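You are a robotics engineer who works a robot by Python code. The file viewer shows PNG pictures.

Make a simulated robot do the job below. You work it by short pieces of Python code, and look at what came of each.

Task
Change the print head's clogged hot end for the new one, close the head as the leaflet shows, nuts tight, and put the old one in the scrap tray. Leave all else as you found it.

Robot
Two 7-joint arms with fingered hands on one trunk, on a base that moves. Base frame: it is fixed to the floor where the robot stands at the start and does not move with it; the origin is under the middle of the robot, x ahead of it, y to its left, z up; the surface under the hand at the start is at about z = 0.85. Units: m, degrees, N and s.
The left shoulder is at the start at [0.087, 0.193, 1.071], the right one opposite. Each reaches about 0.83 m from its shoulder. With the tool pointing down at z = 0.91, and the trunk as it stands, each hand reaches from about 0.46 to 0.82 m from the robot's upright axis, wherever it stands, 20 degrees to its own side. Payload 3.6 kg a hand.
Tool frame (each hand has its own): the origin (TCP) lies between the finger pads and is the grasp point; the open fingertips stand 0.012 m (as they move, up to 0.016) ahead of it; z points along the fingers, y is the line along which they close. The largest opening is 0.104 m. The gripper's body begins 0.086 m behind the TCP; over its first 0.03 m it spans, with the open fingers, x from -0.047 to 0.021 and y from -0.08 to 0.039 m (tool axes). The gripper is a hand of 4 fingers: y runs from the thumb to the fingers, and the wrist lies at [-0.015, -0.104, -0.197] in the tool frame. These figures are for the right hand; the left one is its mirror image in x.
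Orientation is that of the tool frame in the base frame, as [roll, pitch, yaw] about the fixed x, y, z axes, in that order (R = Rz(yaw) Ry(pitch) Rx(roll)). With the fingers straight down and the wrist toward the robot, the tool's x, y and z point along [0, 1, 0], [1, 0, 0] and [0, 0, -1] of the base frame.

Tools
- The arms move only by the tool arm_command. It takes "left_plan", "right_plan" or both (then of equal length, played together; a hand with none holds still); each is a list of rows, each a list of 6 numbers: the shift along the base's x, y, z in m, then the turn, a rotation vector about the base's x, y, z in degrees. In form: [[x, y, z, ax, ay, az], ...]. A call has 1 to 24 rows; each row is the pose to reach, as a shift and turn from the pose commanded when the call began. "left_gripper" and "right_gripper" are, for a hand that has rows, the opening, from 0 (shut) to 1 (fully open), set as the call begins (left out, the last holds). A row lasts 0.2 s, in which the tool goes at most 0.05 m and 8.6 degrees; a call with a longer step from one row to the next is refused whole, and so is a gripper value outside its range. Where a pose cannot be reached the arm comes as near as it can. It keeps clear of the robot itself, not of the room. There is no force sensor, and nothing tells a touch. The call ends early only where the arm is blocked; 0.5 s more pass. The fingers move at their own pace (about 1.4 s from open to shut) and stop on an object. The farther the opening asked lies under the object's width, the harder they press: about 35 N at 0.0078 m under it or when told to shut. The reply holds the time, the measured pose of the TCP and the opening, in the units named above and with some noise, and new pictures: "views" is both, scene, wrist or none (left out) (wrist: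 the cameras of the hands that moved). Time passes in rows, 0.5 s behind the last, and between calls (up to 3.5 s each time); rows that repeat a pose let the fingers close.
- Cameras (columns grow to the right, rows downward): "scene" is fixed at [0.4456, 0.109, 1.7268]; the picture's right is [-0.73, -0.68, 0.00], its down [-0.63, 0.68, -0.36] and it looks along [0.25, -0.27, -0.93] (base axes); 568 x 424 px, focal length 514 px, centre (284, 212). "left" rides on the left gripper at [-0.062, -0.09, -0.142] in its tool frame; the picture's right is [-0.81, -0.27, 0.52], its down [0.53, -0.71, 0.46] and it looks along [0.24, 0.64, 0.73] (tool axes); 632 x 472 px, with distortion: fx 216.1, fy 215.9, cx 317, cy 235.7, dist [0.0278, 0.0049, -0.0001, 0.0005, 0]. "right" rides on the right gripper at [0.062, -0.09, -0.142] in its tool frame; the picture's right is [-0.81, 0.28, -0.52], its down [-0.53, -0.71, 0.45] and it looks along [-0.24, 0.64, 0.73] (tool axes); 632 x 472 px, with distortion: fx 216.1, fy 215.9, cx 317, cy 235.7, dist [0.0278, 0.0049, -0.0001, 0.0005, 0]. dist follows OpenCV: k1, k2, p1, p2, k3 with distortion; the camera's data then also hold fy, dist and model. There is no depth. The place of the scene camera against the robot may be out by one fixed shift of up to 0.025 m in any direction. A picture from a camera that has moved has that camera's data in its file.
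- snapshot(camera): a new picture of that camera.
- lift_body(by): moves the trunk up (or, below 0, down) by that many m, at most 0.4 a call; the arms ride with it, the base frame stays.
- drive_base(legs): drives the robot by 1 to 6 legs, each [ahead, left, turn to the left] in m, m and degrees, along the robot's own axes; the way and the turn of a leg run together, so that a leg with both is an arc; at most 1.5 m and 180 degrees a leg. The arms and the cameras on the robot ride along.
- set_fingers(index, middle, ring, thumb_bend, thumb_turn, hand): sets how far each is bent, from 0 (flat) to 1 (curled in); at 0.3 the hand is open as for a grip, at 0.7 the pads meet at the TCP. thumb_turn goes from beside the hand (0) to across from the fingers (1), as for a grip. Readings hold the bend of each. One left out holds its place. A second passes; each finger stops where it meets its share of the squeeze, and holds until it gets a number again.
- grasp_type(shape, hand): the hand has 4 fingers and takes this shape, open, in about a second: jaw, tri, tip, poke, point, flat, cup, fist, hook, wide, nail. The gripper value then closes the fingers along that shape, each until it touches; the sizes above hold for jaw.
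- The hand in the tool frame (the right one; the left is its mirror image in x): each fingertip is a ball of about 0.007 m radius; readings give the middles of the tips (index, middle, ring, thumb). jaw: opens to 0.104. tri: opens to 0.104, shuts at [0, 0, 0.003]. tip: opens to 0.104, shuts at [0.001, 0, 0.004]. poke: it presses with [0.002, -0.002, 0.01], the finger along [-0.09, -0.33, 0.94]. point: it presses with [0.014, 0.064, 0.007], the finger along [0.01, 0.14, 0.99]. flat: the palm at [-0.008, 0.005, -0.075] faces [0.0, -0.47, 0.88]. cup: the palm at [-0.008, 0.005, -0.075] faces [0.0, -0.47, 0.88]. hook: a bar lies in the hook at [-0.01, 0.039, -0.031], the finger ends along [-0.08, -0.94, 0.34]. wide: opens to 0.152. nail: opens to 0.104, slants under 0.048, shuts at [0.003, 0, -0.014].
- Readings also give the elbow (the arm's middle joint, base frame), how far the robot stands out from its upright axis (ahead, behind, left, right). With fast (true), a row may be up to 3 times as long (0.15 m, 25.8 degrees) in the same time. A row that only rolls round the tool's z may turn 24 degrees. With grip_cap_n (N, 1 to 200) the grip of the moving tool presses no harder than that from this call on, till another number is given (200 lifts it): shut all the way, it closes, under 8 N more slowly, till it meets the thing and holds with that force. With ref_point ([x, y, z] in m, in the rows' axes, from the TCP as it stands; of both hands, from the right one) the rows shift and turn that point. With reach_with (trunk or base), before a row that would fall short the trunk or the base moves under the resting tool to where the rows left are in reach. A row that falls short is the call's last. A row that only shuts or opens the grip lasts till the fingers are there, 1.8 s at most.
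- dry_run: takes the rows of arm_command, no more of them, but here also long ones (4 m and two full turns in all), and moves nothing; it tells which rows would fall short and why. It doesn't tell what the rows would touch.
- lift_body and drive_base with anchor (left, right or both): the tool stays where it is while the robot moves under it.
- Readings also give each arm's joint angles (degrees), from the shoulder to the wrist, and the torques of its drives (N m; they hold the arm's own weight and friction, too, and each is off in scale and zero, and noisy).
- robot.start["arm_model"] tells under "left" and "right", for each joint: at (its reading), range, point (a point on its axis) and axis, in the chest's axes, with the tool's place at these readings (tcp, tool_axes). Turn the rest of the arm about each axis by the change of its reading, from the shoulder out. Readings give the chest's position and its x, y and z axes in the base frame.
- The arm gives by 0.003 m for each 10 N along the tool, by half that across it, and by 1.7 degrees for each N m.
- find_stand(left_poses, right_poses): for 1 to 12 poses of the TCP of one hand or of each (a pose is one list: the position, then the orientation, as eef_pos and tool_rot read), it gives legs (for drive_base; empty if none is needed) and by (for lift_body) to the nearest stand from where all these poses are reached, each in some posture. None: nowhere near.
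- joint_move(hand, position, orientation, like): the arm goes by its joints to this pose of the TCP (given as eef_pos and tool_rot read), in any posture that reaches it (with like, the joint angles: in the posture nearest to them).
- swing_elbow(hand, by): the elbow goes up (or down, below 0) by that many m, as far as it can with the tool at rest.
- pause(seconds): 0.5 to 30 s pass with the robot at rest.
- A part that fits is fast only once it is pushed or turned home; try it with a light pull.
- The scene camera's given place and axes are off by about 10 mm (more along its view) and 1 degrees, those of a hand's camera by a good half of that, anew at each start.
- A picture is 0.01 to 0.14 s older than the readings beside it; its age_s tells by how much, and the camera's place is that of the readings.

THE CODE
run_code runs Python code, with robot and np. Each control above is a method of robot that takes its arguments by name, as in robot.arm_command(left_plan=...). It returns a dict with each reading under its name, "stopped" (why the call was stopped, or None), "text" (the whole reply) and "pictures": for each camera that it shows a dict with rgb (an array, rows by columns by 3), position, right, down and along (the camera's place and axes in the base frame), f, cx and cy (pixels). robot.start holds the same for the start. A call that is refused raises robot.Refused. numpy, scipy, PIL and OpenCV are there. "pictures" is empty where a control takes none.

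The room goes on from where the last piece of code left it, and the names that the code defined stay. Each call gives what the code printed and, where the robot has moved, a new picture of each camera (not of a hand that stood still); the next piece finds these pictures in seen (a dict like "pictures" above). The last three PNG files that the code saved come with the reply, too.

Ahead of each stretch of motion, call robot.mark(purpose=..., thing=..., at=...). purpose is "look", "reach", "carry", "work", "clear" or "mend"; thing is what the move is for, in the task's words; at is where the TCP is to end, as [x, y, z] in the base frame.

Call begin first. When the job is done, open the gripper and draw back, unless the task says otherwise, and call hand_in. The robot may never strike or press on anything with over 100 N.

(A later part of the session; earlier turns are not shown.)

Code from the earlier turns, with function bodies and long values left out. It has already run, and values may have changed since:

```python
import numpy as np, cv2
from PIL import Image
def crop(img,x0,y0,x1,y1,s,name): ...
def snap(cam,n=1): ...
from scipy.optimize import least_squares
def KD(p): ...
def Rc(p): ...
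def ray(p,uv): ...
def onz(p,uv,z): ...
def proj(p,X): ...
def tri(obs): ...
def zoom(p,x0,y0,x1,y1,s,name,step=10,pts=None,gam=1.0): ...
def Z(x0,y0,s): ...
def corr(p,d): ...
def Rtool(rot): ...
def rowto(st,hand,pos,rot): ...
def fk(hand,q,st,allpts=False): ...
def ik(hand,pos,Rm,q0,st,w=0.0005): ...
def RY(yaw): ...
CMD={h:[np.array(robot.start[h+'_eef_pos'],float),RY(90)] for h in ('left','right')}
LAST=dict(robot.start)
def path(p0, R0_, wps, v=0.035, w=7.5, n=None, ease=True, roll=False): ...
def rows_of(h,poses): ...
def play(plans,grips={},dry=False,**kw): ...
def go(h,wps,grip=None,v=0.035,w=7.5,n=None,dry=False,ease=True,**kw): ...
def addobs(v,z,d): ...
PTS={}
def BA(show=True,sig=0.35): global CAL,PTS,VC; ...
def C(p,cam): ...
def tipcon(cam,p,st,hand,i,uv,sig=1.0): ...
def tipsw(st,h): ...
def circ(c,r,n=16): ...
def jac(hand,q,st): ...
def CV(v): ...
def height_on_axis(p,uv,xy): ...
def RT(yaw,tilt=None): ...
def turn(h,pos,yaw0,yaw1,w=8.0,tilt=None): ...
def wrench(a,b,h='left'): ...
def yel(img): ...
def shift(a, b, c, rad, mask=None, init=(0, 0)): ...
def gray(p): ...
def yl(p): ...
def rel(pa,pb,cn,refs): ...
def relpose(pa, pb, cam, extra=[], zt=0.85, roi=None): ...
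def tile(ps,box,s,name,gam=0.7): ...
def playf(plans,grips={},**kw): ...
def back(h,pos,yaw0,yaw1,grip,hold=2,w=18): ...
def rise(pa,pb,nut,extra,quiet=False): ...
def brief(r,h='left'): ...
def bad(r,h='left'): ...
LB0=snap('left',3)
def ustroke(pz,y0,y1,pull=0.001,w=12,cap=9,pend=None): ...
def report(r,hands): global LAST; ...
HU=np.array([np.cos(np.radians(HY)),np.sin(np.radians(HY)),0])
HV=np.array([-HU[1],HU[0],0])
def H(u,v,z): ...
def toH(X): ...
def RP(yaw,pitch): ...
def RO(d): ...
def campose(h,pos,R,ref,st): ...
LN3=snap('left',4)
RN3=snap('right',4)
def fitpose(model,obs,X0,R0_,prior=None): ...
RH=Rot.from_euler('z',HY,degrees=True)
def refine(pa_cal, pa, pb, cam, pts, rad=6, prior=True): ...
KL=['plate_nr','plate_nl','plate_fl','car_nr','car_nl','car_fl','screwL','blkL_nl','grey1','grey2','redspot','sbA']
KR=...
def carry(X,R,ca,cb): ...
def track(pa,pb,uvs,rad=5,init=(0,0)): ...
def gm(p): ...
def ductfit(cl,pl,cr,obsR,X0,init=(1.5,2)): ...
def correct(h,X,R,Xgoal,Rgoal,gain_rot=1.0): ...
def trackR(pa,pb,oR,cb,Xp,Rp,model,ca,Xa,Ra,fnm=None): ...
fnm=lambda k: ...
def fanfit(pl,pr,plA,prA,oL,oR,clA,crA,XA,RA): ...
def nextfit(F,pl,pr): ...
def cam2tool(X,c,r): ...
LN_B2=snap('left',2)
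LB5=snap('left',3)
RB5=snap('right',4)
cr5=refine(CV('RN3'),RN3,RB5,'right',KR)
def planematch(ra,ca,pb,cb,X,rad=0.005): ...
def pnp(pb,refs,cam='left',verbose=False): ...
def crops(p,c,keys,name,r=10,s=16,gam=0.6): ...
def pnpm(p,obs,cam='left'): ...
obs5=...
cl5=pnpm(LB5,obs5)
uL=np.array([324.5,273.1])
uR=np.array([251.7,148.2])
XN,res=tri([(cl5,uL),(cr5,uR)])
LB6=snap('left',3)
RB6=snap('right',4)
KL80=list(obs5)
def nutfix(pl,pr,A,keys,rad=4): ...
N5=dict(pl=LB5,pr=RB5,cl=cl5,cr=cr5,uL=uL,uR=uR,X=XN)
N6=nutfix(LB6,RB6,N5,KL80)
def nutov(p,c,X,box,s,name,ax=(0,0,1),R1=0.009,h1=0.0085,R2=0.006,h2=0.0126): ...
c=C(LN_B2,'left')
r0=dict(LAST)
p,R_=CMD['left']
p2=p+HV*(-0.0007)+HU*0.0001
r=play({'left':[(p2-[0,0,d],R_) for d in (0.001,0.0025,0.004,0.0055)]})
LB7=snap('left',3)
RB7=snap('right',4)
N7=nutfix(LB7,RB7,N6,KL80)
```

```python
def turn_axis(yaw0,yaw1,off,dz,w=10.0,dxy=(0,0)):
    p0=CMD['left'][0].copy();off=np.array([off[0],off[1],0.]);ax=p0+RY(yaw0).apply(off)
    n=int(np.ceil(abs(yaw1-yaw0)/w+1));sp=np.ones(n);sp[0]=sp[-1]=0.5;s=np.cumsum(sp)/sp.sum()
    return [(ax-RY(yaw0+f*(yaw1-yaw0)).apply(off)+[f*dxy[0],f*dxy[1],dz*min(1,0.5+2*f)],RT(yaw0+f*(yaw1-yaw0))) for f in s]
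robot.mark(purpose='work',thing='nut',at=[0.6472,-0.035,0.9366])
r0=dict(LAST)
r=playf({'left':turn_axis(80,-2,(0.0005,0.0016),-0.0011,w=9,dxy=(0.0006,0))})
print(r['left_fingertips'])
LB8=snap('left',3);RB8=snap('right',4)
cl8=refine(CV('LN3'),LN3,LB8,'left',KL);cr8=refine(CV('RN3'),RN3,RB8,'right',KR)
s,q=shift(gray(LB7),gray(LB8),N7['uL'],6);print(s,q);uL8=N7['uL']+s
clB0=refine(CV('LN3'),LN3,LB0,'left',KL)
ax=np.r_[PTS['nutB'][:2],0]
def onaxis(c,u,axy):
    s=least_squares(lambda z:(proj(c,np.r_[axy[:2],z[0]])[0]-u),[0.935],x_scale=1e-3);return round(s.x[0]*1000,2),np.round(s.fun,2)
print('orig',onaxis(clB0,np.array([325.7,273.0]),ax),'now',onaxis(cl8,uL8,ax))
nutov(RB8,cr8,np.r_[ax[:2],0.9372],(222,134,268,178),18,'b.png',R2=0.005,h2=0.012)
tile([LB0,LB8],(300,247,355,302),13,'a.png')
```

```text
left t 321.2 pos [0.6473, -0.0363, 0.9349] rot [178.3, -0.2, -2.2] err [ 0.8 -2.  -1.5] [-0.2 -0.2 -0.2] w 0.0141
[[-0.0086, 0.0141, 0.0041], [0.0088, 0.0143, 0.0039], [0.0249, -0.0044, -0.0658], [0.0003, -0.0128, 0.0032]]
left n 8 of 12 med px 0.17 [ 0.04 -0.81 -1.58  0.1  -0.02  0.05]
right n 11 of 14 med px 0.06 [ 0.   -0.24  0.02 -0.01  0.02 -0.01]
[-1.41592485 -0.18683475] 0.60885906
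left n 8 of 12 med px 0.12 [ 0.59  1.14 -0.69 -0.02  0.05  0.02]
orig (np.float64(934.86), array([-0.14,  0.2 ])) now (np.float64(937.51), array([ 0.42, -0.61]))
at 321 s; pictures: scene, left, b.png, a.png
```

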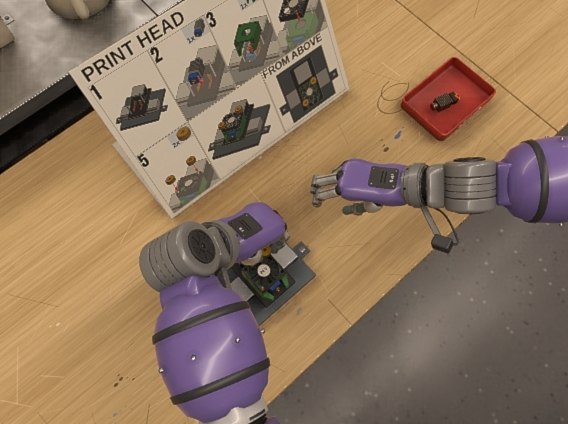

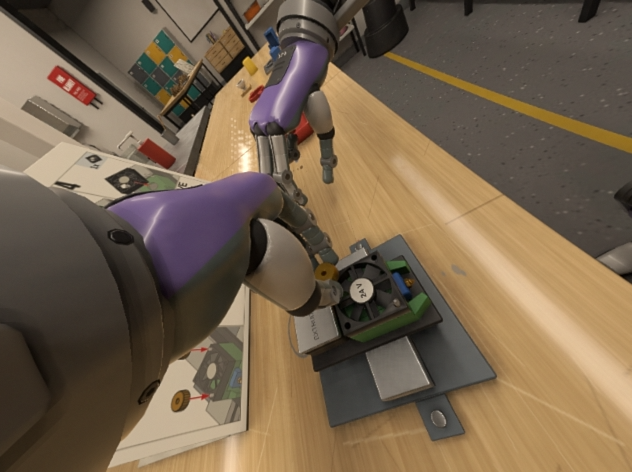

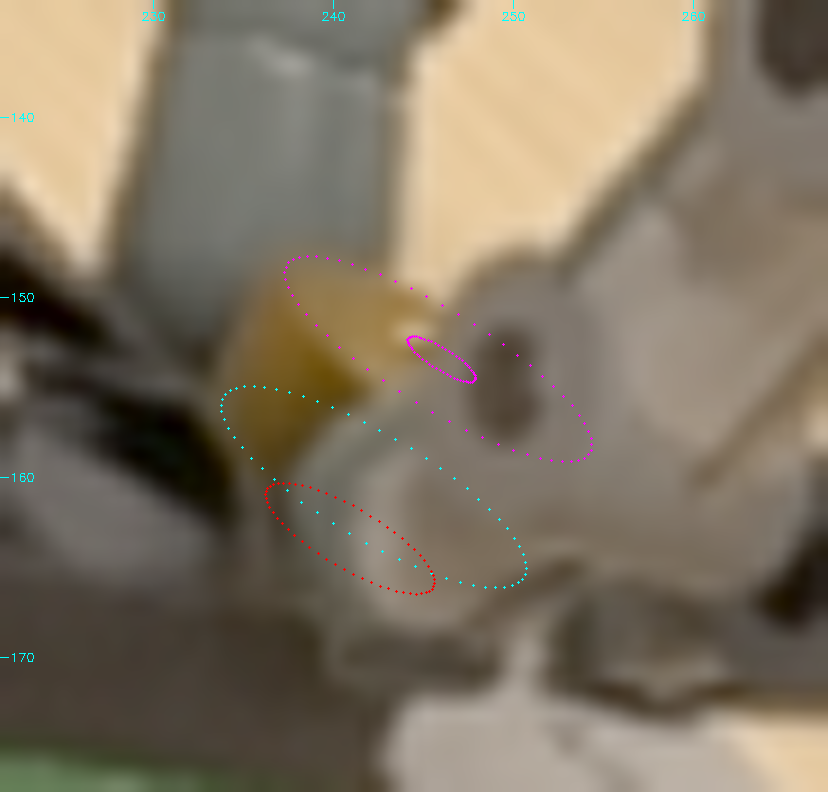

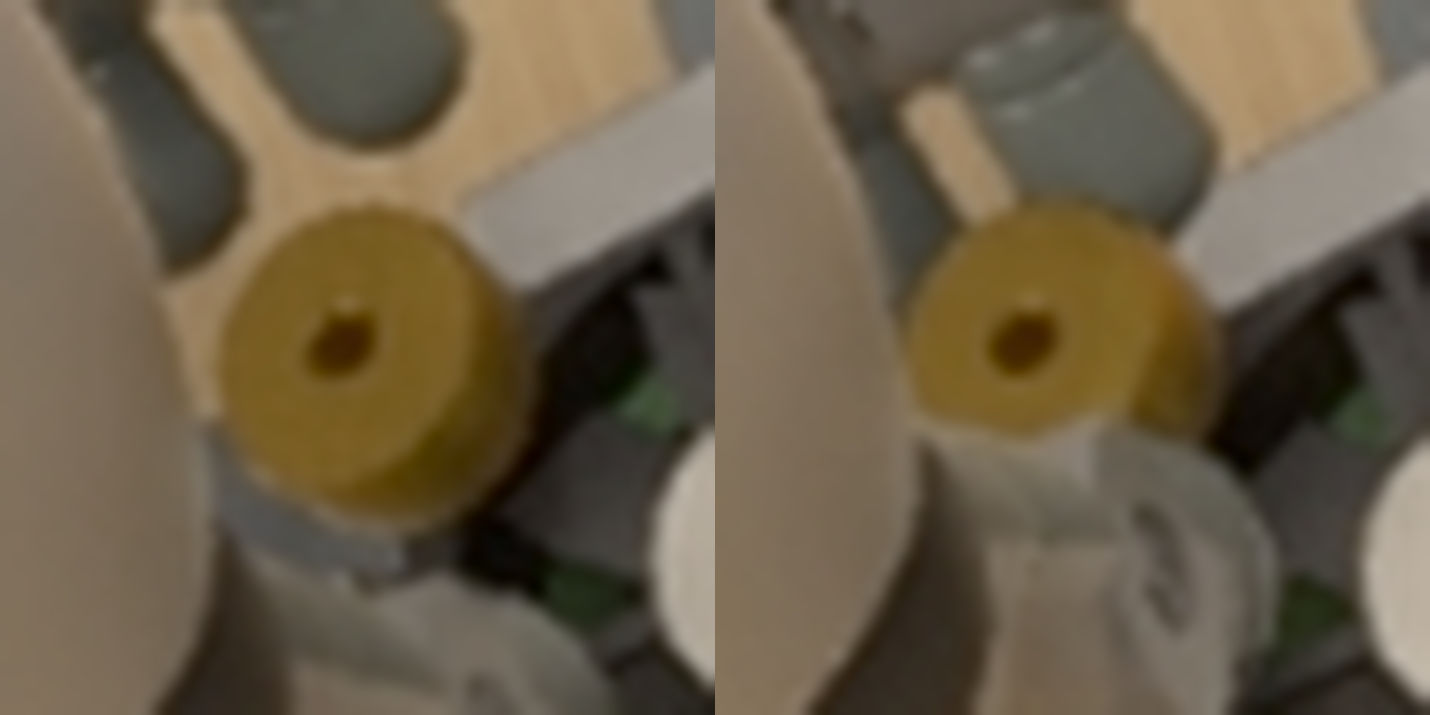

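```python
r0=dict(LAST);p,R_=CMD['left']
r=play({'left':[(p+[0.0003,0,0.002],R_),(p+[0.0005,0,0.004],R_)]})
print(wrench(r,r0))
LB9=snap('left',3);RB9=snap('right',4)
cl9=refine(CV('LN3'),LN3,LB9,'left',KL);cr9=refine(CV('RN3'),RN3,RB9,'right',KR)
s,q=shift(gray(LB8),gray(LB9),uL8,6);print('in hand',s,q)
print('before',onaxis(cl8,uL8,ax),'now',onaxis(cl9,uL8+s,ax),'cam rise',np.round((cl9['position']-cl8['position'])*1000,2))
print('right',shift(yl(RB8),yl(RB9),np.array([237.5,151]),4),proj(cr9,ax+[0,0,.937])-proj(cr8,ax+[0,0,.937]))
tile([RB8,RB9],(222,134,268,178),16,'b.png');tile([LB8,LB9],(300,247,355,302),13,'a.png')
```

```text
left t 321.9 pos [0.6457, -0.0348, 0.9375] rot [178.7, -0.3, -2.0] err [-1.3 -0.5 -2.9] [ 0.2 -0.3  0. ] w 0.0138
[-12.69   4.44   4.53  -1.42  -2.53   1.44]
left n 8 of 12 med px 0.17 [-0.11  0.74 -0.35 -0.01 -0.04  0.11]
right n 11 of 14 med px 0.05 [ 0.22 -0.34 -0.06 -0.01 -0.03 -0.01]
in hand [1.04724407 0.17075561] 0.20563436
before (np.float64(937.51), array([ 0.42, -0.61])) now (np.float64(937.87), array([ 0.23, -0.33])) cam rise [-0.33 -1.03  2.49]
right (array([-0.29045417, -0.34794047]), np.float32(0.1693672)) [[-0.1114102  -0.21198381]]
at 322 s; pictures: scene, b.png, a.png
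```

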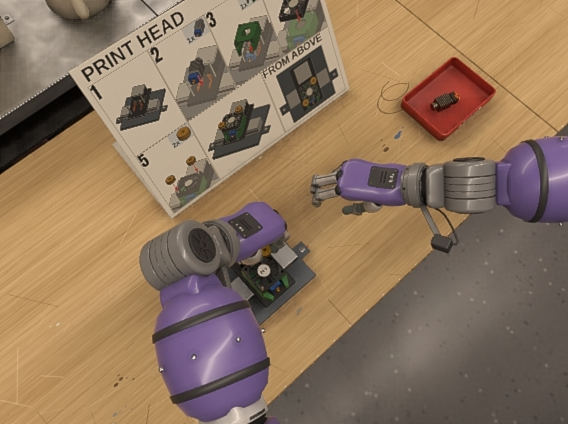

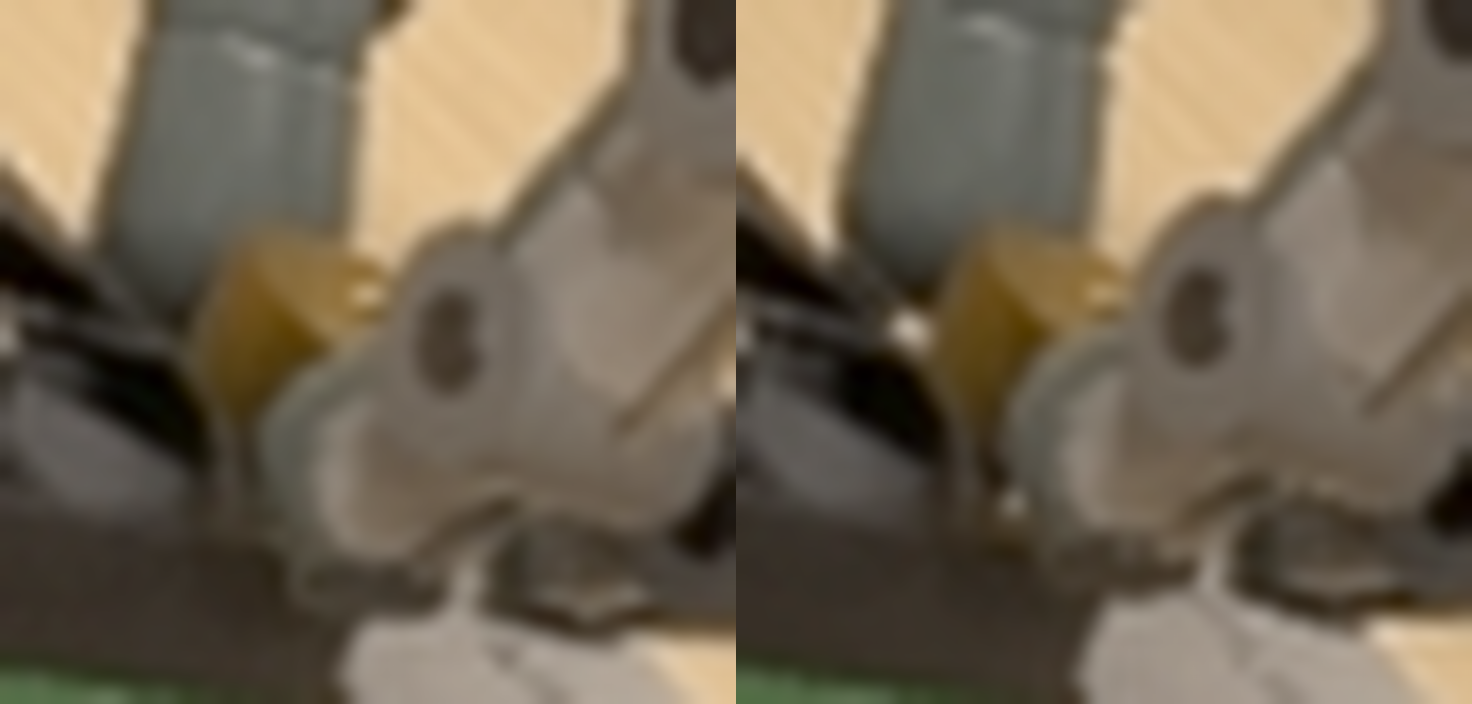

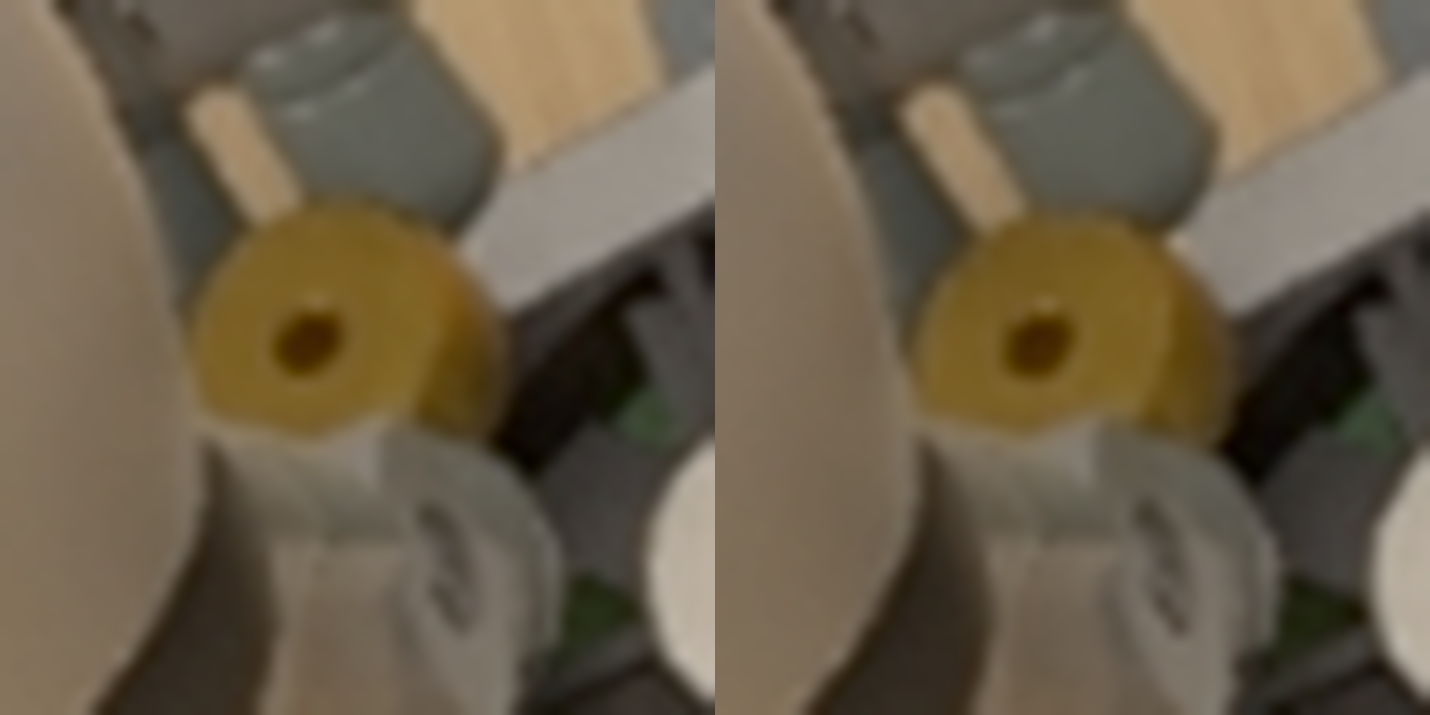

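```python
pBx=np.array([0.6472,-0.0358,0.939])
r=back('left',pBx,-2,150,0.29)
LB10=snap('left',3);RB10=snap('right',4)
cr10=refine(CV('RN3'),RN3,RB10,'right',KR)
nutov(RB10,cr10,np.r_[ax[:2],0.9372],(222,134,268,178),18,'b.png',R2=0.005,h2=0.012)
zoom(LB10,300,247,355,302,15,'a.png',gam=0.7,pts=[(324.5,273.3)])
```

```text
left t 325.6 pos [0.6475, -0.0355, 0.9377] rot [178.4, 0.2, 149.9] err [ 0.3  0.3 -1.3] [-0.  -0.2 -0.1] w 0.0302
right n 11 of 14 med px 0.04 [-0.41 -0.9  -0.41  0.02 -0.02  0.09]
at 326 s; pictures: scene, left, b.png, a.png
```

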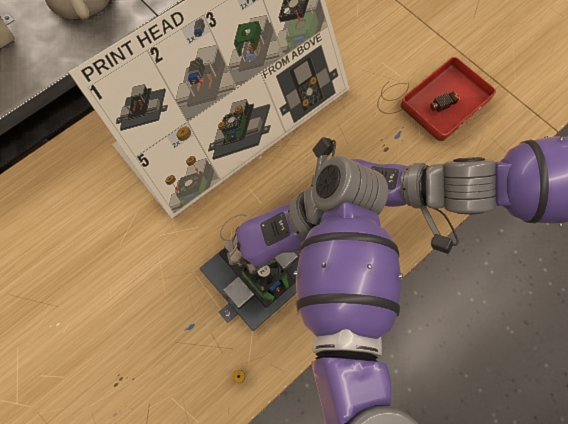

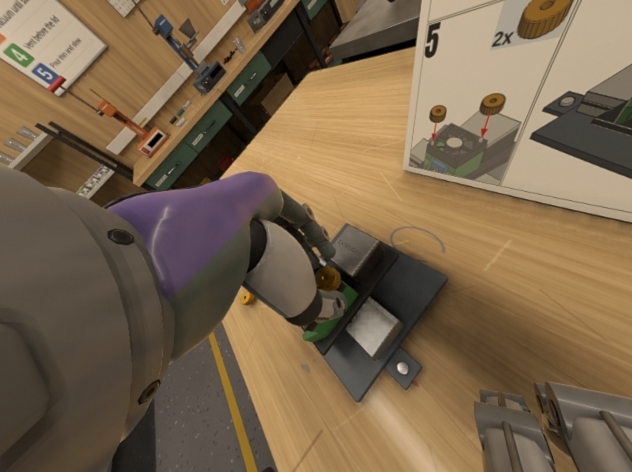

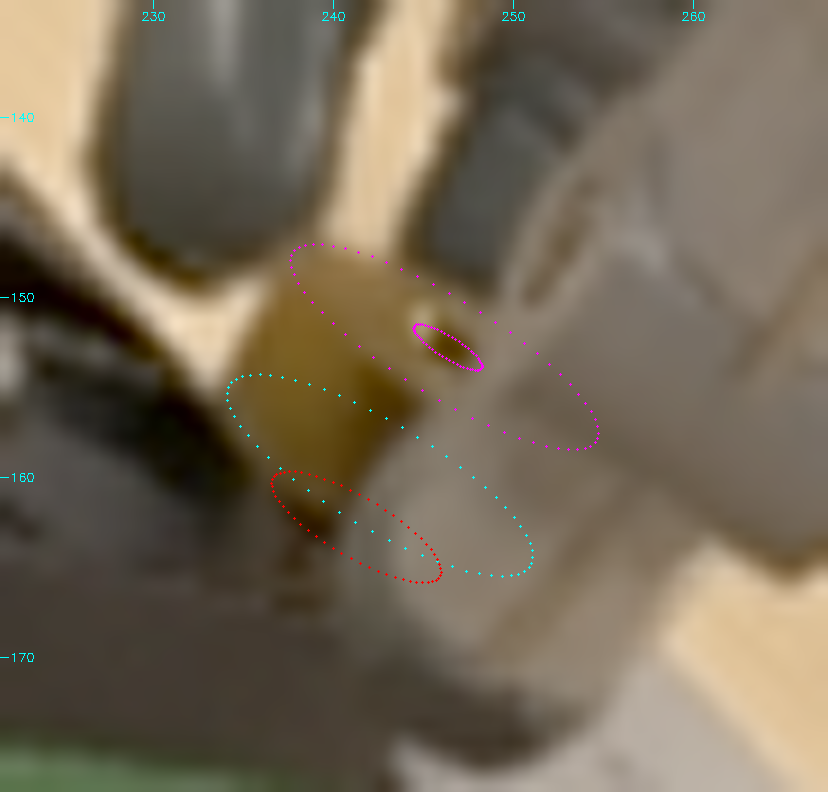

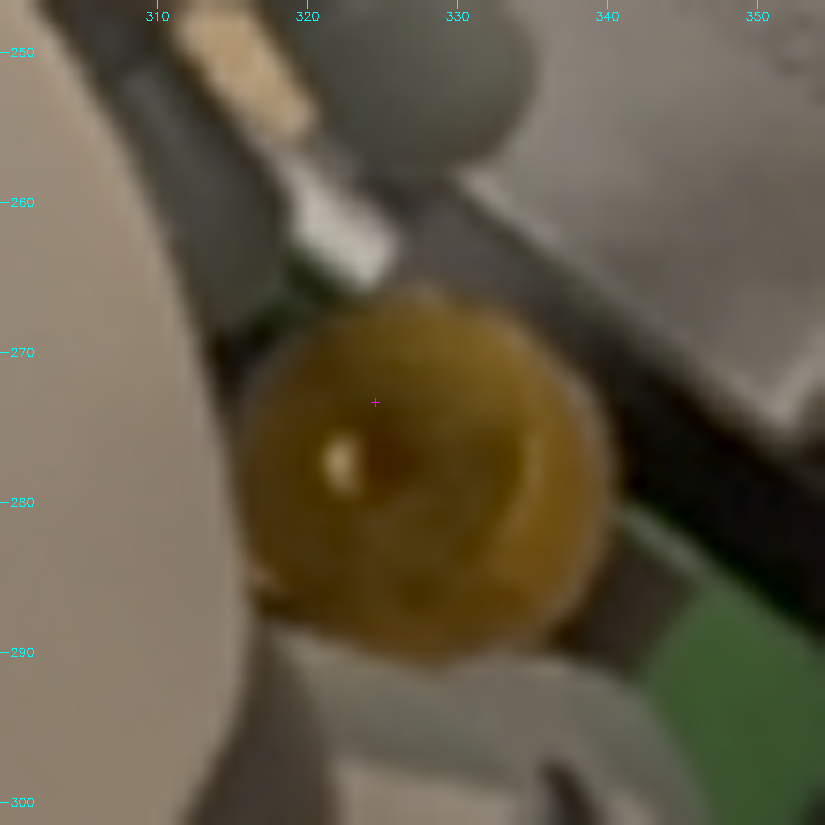

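```python
print(LAST["left joints allow a turn about the tool's z of"])
OFF=np.array([0.0003,0.0017,0])
def pose_at(c,yaw,z): return (np.r_[c[:2],z]-RY(yaw).apply(OFF),RT(yaw))
def prof(y0,y1,w):
    n=int(np.ceil(abs(y1-y0)/w+1));sp=np.ones(n);sp[0]=sp[-1]=0.5;return np.cumsum(sp)/sp.sum()
def tstroke(c,z,y0,y1,cap=9,press=0.001,w=12,hold=3):
    ps=[pose_at(c,y0,z)]*hold+[pose_at(c,y0+f*(y1-y0),z-press*min(1,0.3+f)) for f in prof(y0,y1,w)]
    return playf({'left':ps},{'left':0.10},grip_cap_n=cap)
def rstroke(c,z,y0,y1,w=18,hold=2):
    z0=CMD['left'][0][2]
    ps=[tuple(CMD['left'])]*hold+[pose_at(c,y0+f*(y1-y0),z0+(z-z0)*min(1,3*f)) for f in prof(y0,y1,w)]
    return playf({'left':ps},{'left':0.29})
cB=np.array([0.6467,-0.0363])
r=tstroke(cB,0.9388,150,-2,hold=4)
print(r['left_fingertips'],r["left joints allow a turn about the tool's z of"])
LB11=snap('left',3);RB11=snap('right',4)
def heightB(pl):
    c=refine(CV('LN3'),LN3,pl,'left',KL)
    s,q=shift(gray(LB8),gray(pl),uL8,6,init=(1,0.3));print('hole px',np.round(uL8+s,2),round(q,2),'z',onaxis(c,uL8+s,ax))
heightB(LB11)
tile([RB9,RB11],(222,134,268,178),16,'b.png');tile([LB9,LB11],(300,247,355,302),13,'a.png')
```

```text
[150.0, 0.0]
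left t 329.6 pos [0.6463, -0.0351, 0.9364] rot [178.0, 0.3, -1.9] err [-0.2 -0.5 -1.4] [-0.5  0.3  0.1] w 0.0157
[[-0.008, 0.0143, 0.0031], [0.0094, 0.0142, 0.0036], [0.0256, -0.0039, -0.0653], [-0.0007, -0.013, 0.002]] [0.0, -150.0]
left n 8 of 12 med px 0.16 [ 0.28  0.59 -0.71  0.07  0.08  0.1 ]
hole px [323.34 273.84] 0.28 z (np.float64(937.49), array([ 0.34, -0.48]))
at 330 s; pictures: scene, left, b.png, a.png
```

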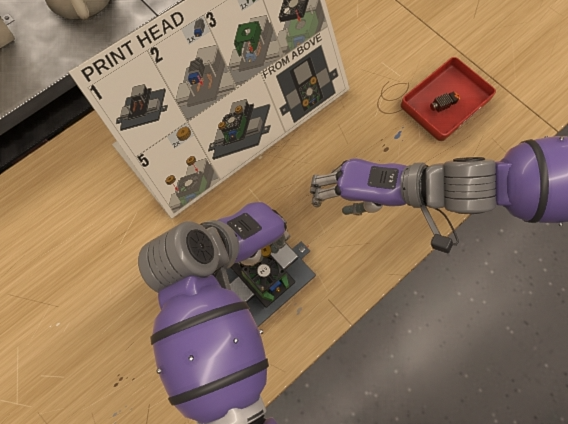

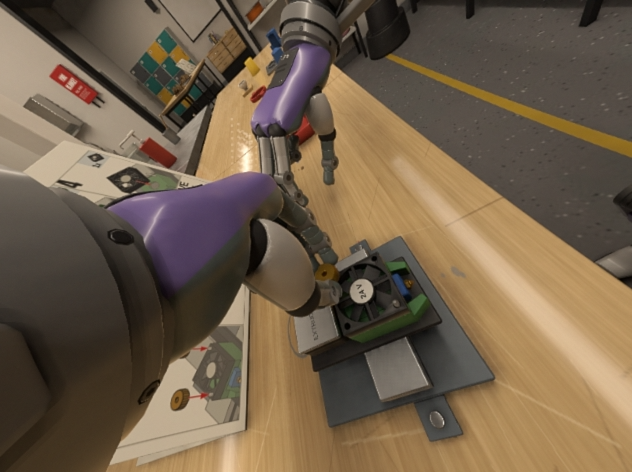

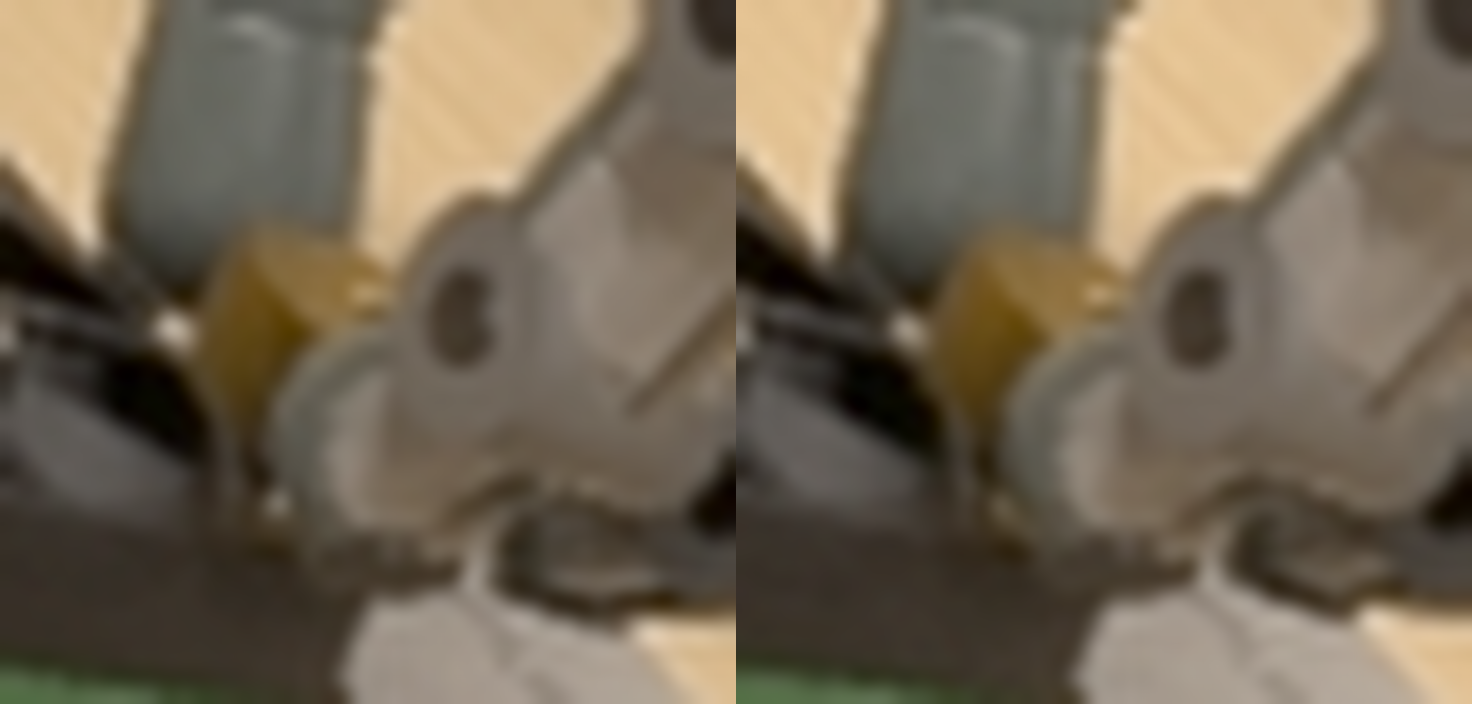

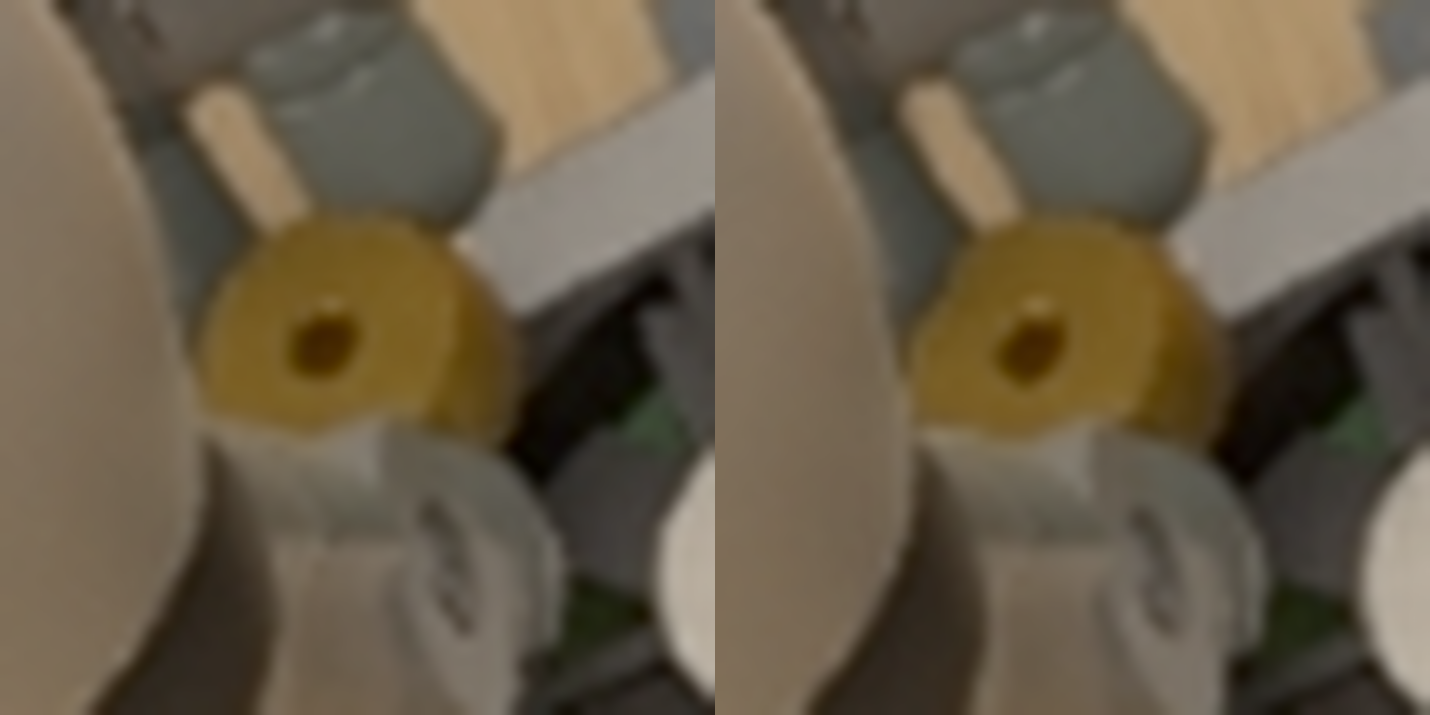

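```python
def sideB(pr,ref=None,cref=None,X=None,cs=((243,151.5),(238,151.5)),quiet=False):
    ref=RB10 if ref is None else ref;cref=cr10 if cref is None else cref;X=np.r_[ax[:2],0.9372] if X is None else X
    c=refine(CV('RN3'),RN3,pr,'right',KR);d0=proj(c,X)[0]-proj(cref,X)[0];g=proj(c,X+[0,0,.001])[0]-proj(c,X)[0];out=[]
    for fn,cc,rad in((yl,cs[1],5),(gray,cs[0],4)):
        best=min((shift(fn(ref),fn(pr),np.array(cc),rad,init=d0-k*g) for k in(0,1.5,3)),key=lambda t:t[1]);e=best[0]-d0
        out.append((round(e@g/(g@g),2),round(float(g[0]*e[1]-g[1]*e[0])/np.linalg.norm(g),2),round(float(best[1]),2)))
    print('  dz,side,q',[tuple(float(x) for x in o) for o in out]);return out
RBs=[RB10];turned=82+152
r=rstroke(cB,0.9385,-2,150);RBs.append(snap('right',4));sideB(RBs[-1])
if not bad(r):
    r=tstroke(cB,0.9385,150,-2);turned+=152;print(r['left_fingertips'])
if not bad(r):
    r=rstroke(cB,0.9382,-2,150);RBs.append(snap('right',4));sideB(RBs[-1])
tile(RBs,(226,138,262,174),14,'b.png')
```

```text
left t 333.3 pos [0.6464, -0.0366, 0.938] rot [178.3, 0.2, 150.0] err [ 0.3  1.3 -0.5] [ 0.1 -0.3  0. ] w 0.0295
right n 11 of 14 med px 0.05 [-0.09  0.03 -0.51 -0.03 -0.04 -0.02]
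  dz,side,q [(-0.38, 0.14, 0.17), (-0.48, 0.16, 0.31)]
left t 337.7 pos [0.6458, -0.0346, 0.9363] rot [178.3, -0.2, -2.2] err [-0.7 -0.  -1.2] [-0.2 -0.2 -0.2] w 0.0131
[[-0.0092, 0.0124, 0.0042], [0.0073, 0.0145, 0.0028], [0.0246, -0.0036, -0.0653], [-0.0011, -0.0143, 0.0033]]
left t 341.5 pos [0.6462, -0.0366, 0.9375] rot [178.5, 0.0, 149.9] err [ 0.1  1.3 -0.7] [ 0.  -0.  -0.1] w 0.0301
right n 11 of 14 med px 0.05 [-0.09  0.04 -0.56 -0.03 -0.05 -0.  ]
  dz,side,q [(-0.94, 0.33, 0.31), (-0.82, 0.53, 0.48)]
at 342 s; pictures: scene, left, b.png
```

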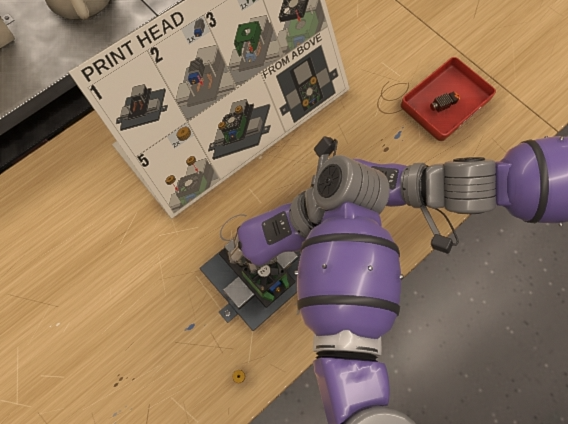

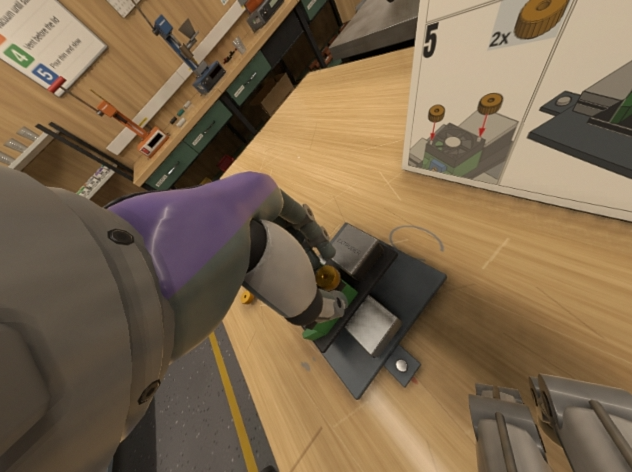

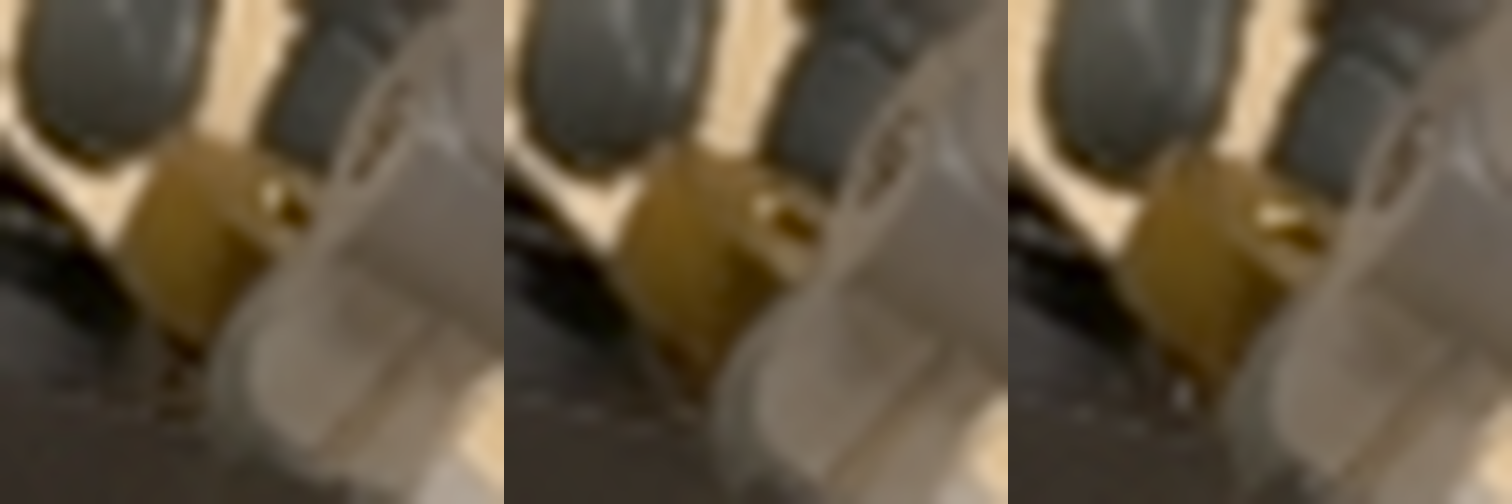

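```python
VERB=True
zc=0.9382
for k in range(6):
    r=tstroke(cB,zc,150,-2,press=0.0008);turned+=152
    ft=np.array(r['left_fingertips']);print('   turned',turned,np.round(ft[[0,1,3]]*1000,1).tolist())
    if bad(r) or r['left_grip_width']<0.010: print('STOP');break
    zc=max(0.9366,zc-0.0003)
    r=rstroke(cB,zc,-2,150);RBs.append(snap('right',4));sideB(RBs[-1])
    if bad(r): print('STOP');break
tile(RBs,(226,138,262,174),12,'b.png')
```

```text
left t 346.0 pos [0.6465, -0.0355, 0.9357] rot [178.2, 0.2, -1.8] err [ 0.  -0.9 -1.7] [-0.3  0.2  0.2] w 0.0147
   tips [[-9.4, 14.1, 2.9], [10.1, 12.8, 4.9], [25.3, -3.4, -65.4], [-0.6, -14.9, 3.2]] tq [18.74, 0.22, 2.4, -1.55, -0.11, 0.19, 0.09] q [120.7, 1.4, -70.1, 28.3, 107.0, -81.8, -66.6]
   turned 538 [[-9.4, 14.1, 2.9], [10.1, 12.8, 4.9], [-0.6, -14.9, 3.2]]
left t 349.6 pos [0.6464, -0.0375, 0.9382] rot [178.7, 0.0, 150.1] err [0.3 0.4 0.3] [-0.2  0.1  0.1] w 0.0307
   tips [[-9.3, 21.8, 3.6], [9.4, 22.1, 3.7], [24.7, -7.4, -56.1], [-0.2, -22.7, 3.3]] tq [16.7, 0.25, 2.09, -3.18, -0.78, -0.23, 0.17] q [126.8, -16.2, -90.5, 33.9, 56.7, -104.3, 104.7]
right n 11 of 14 med px 0.05 [-0.31  0.03 -0.44 -0.01 -0.03 -0.02]
  dz,side,q [(-0.86, 0.17, 0.21), (-1.07, 0.71, 0.4)]
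left t 354.0 pos [0.6456, -0.0342, 0.9359] rot [178.4, 0.0, -2.1] err [-0.9  0.4 -1.2] [-0.1  0.  -0.1] w 0.0149
   tips [[-9.3, 12.0, 4.0], [8.7, 14.5, 3.2], [24.2, -3.7, -65.5], [-0.2, -13.4, 2.1]] tq [19.96, -0.19, 3.28, -1.19, 0.26, 0.59, 0.03] q [119.9, 1.3, -68.4, 28.4, 105.3, -82.1, -66.8]
   turned 690 [[-9.3, 12.0, 4.0], [8.7, 14.5, 3.2], [-0.2, -13.4, 2.1]]
left t 357.7 pos [0.6468, -0.0382, 0.9357] rot [178.4, 0.3, 150.2] err [ 0.7 -0.3 -1.9] [-0.1 -0.3  0.2] w 0.0316
   tips [[-9.0, 22.1, 3.7], [9.3, 21.3, 4.0], [24.9, -7.2, -56.2], [0.4, -22.2, 2.7]] tq [16.86, 0.4, 2.17, -3.13, -0.76, -0.18, 0.25] q [127.6, -15.6, -92.9, 35.5, 59.3, -103.9, 106.1]
right n 11 of 14 med px 0.04 [-0.19  0.14 -0.52 -0.01 -0.02 -0.02]
  dz,side,q [(-1.03, 0.15, 0.18), (-1.3, 0.26, 0.39)]
left t 362.6 pos [0.6468, -0.0346, 0.9359] rot [178.5, -0.2, -2.2] err [ 0.3 -0.  -0.9] [-0.  -0.2 -0.2] w 0.013
   tips [[-8.9, 13.7, 3.7], [8.8, 12.5, 3.6], [25.3, -4.4, -65.8], [-0.2, -13.2, 3.4]] tq [19.33, 0.42, 2.92, -1.78, 0.08, 0.84, 0.0] q [121.0, 1.5, -71.1, 28.5, 107.8, -81.6, -66.9]
   turned 842 [[-8.9, 13.7, 3.7], [8.8, 12.5, 3.6], [-0.2, -13.2, 3.4]]
left t 366.3 pos [0.6467, -0.0373, 0.9348] rot [178.5, 0.3, 150.2] err [ 0.6  0.6 -2.5] [-0.1 -0.3  0.2] w 0.0314
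   tips [[-9.0, 21.8, 3.9], [8.2, 22.0, 4.4], [24.5, -7.0, -54.9], [0.3, -23.1, 2.8]] tq [17.44, 1.34, 1.61, -4.05, -0.76, -0.24, 0.25] q [128.8, -16.1, -98.9, 34.8, 65.5, -101.6, 107.0]
right n 11 of 14 med px 0.04 [-0.08 -0.07 -0.45 -0.06 -0.08 -0.03]
  dz,side,q [(-1.81, 0.37, 0.33), (-1.68, 0.47, 0.45)]
left t 371.0 pos [0.6459, -0.0352, 0.9355] rot [178.3, 0.0, -2.2] err [-0.6 -0.6 -1. ] [-0.2  0.  -0.2] w 0.0155
   tips [[-8.5, 12.8, 3.8], [8.1, 13.0, 2.9], [24.6, -4.0, -65.0], [-1.4, -13.3, 1.8]] tq [19.71, -0.19, 2.57, -1.64, 0.24, 0.27, 0.16] q [120.8, 1.1, -71.8, 27.6, 108.6, -81.4, -67.6]
   turned 994 [[-8.5, 12.8, 3.8], [8.1, 13.0, 2.9], [-1.4, -13.3, 1.8]]
left t 374.7 pos [0.6459, -0.0372, 0.9364] rot [178.5, 0.3, 150.4] err [-0.2  0.7 -0.6] [-0.1 -0.3  0.4] w 0.0293
   tips [[-8.9, 22.0, 3.6], [7.7, 22.0, 3.9], [24.7, -5.3, -56.1], [1.0, -23.5, 2.5]] tq [16.4, -0.06, 2.61, -3.77, -0.8, -0.21, 0.26] q [128.3, -16.2, -96.5, 34.4, 63.1, -102.4, 106.6]
right n 11 of 14 med px 0.04 [-0.13  0.03 -0.47 -0.02 -0.05 -0.  ]
  dz,side,q [(-2.15, 0.49, 0.33), (-2.04, 0.7, 0.45)]
left t 379.1 pos [0.6464, -0.0353, 0.9346] rot [178.2, 0.1, -1.9] err [-0.1 -0.7 -1.6] [-0.3  0.1  0.1] w 0.0128
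   tips [[-8.8, 12.2, 4.3], [9.0, 13.8, 2.8], [24.8, -4.6, -65.3], [0.5, -13.6, 3.2]] tq [19.13, 0.0, 3.08, -2.04, 0.13, 0.61, 0.03] q [120.2, 1.7, -70.9, 28.8, 107.7, -81.2, -66.8]
   turned 1146 [[-8.8, 12.2, 4.3], [9.0, 13.8, 2.8], [0.5, -13.6, 3.2]]
left t 382.8 pos [0.6457, -0.0378, 0.9352] rot [178.4, 0.1, 150.1] err [-0.4  0.1 -1.5] [ 0.  -0.1  0.1] w 0.0313
   tips [[-9.4, 21.5, 3.6], [7.9, 22.2, 4.0], [24.8, -7.7, -56.6], [-0.2, -22.8, 3.2]] tq [16.65, 0.28, 2.82, -3.29, -0.8, -0.05, 0.18] q [126.8, -15.9, -94.0, 34.8, 59.8, -103.0, 106.2]
right n 11 of 14 med px 0.05 [-0.06  0.04 -0.54 -0.04 -0.05 -0.02]
  dz,side,q [(-1.98, 0.29, 0.21), (-2.21, 0.7, 0.4)]
left t 387.7 pos [0.646, -0.0338, 0.9348] rot [178.3, -0.1, -2.1] err [-0.5  0.8 -1.1] [-0.2 -0.1 -0.1] w 0.0146
   tips [[-8.3, 12.9, 2.3], [7.9, 13.8, 3.6], [24.0, -5.0, -66.5], [-1.4, -14.4, 1.8]] tq [19.38, 0.32, 2.42, -1.59, -0.13, 0.37, 0.14] q [120.1, 1.1, -70.3, 27.6, 107.1, -81.5, -67.6]
   turned 1298 [[-8.3, 12.9, 2.3], [7.9, 13.8, 3.6], [-1.4, -14.4, 1.8]]
left t 391.4 pos [0.6469, -0.0376, 0.9364] rot [178.7, 0.2, 150.1] err [ 0.8  0.3 -0.2] [-0.3 -0.1  0.1] w 0.0314
   tips [[-7.8, 21.9, 3.8], [9.0, 21.4, 3.9], [24.1, -7.4, -55.0], [0.0, -22.0, 2.8]] tq [16.71, -0.18, 2.14, -2.43, -0.83, -0.2, 0.22] q [124.4, -16.0, -89.3, 34.2, 54.3, -103.8, 105.2]
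right n 11 of 14 med px 0.06 [-0.07  0.11 -0.56 -0.03 -0.03 -0.02]
  dz,side,q [(-2.69, 0.59, 0.28), (-2.32, 1.0, 0.39)]
at 391 s; pictures: scene, b.png
```

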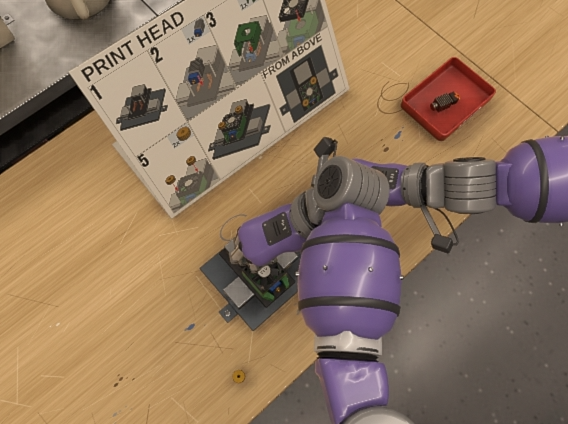

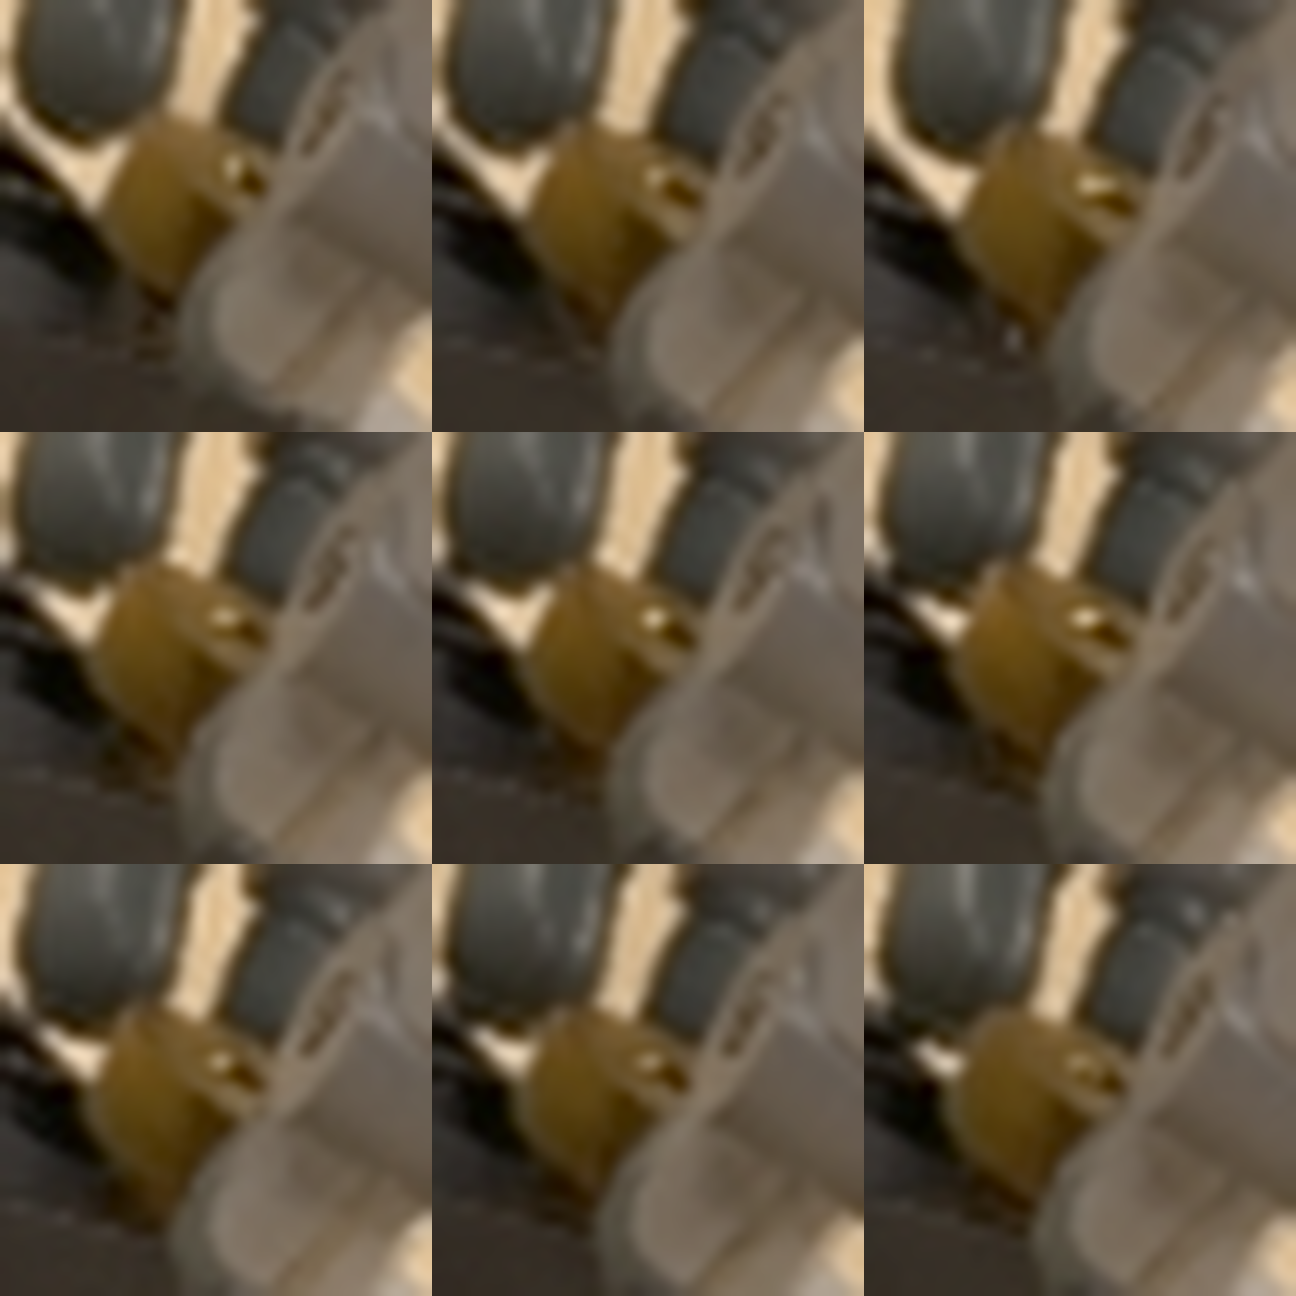

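```python
VERB=False
def avg(n=40):
    T=[];F=[];Q=[];P=[]
    for i in range(n):
        r=robot.snapshot(camera='left')
        T.append(r['left_joint torques']);F.append(r['left_fingertips']);Q.append(r['left_tool_rot']);P.append(r['left_eef_pos'])
    T=np.array(T);F=np.array(F);Q=np.array(Q)
    print('tq',np.round(T.mean(0),3).tolist(),'sd7',T[:,6].std().round(3),'yaw',Q[:,2].mean().round(3),'sd',Q[:,2].std().round(3),'pos',np.round(np.mean(P,0),4),'clock',r['clock'])
    print('tips',np.round(F.mean(0)[[0,1,3]]*1000,1).tolist());return T.mean(0)
r=tstroke(cB,0.9366,150,-2,press=0.0008);turned+=152
t0=avg(30)
LB12=snap('left',3);heightB(LB12)
```

```text
left t 395.8 pos [0.647, -0.0349, 0.935] rot [178.1, -0.1, -2.1] err [ 0.5 -0.3 -0.8] [-0.4 -0.1 -0.1] w 0.0137
Traceback (most recent call last):
  File "code113", line 11, in <module>
    t0=avg(30)
  File "code113", line 6, in avg
    T.append(r['left_joint torques']);F.append(r['left_fingertips']);Q.append(r['left_tool_rot']);P.append(r['left_eef_pos'])
             ~^^^^^^^^^^^^^^^^^^^^^^
KeyError: 'left_joint torques'
at 396 s; pictures: scene, left
```

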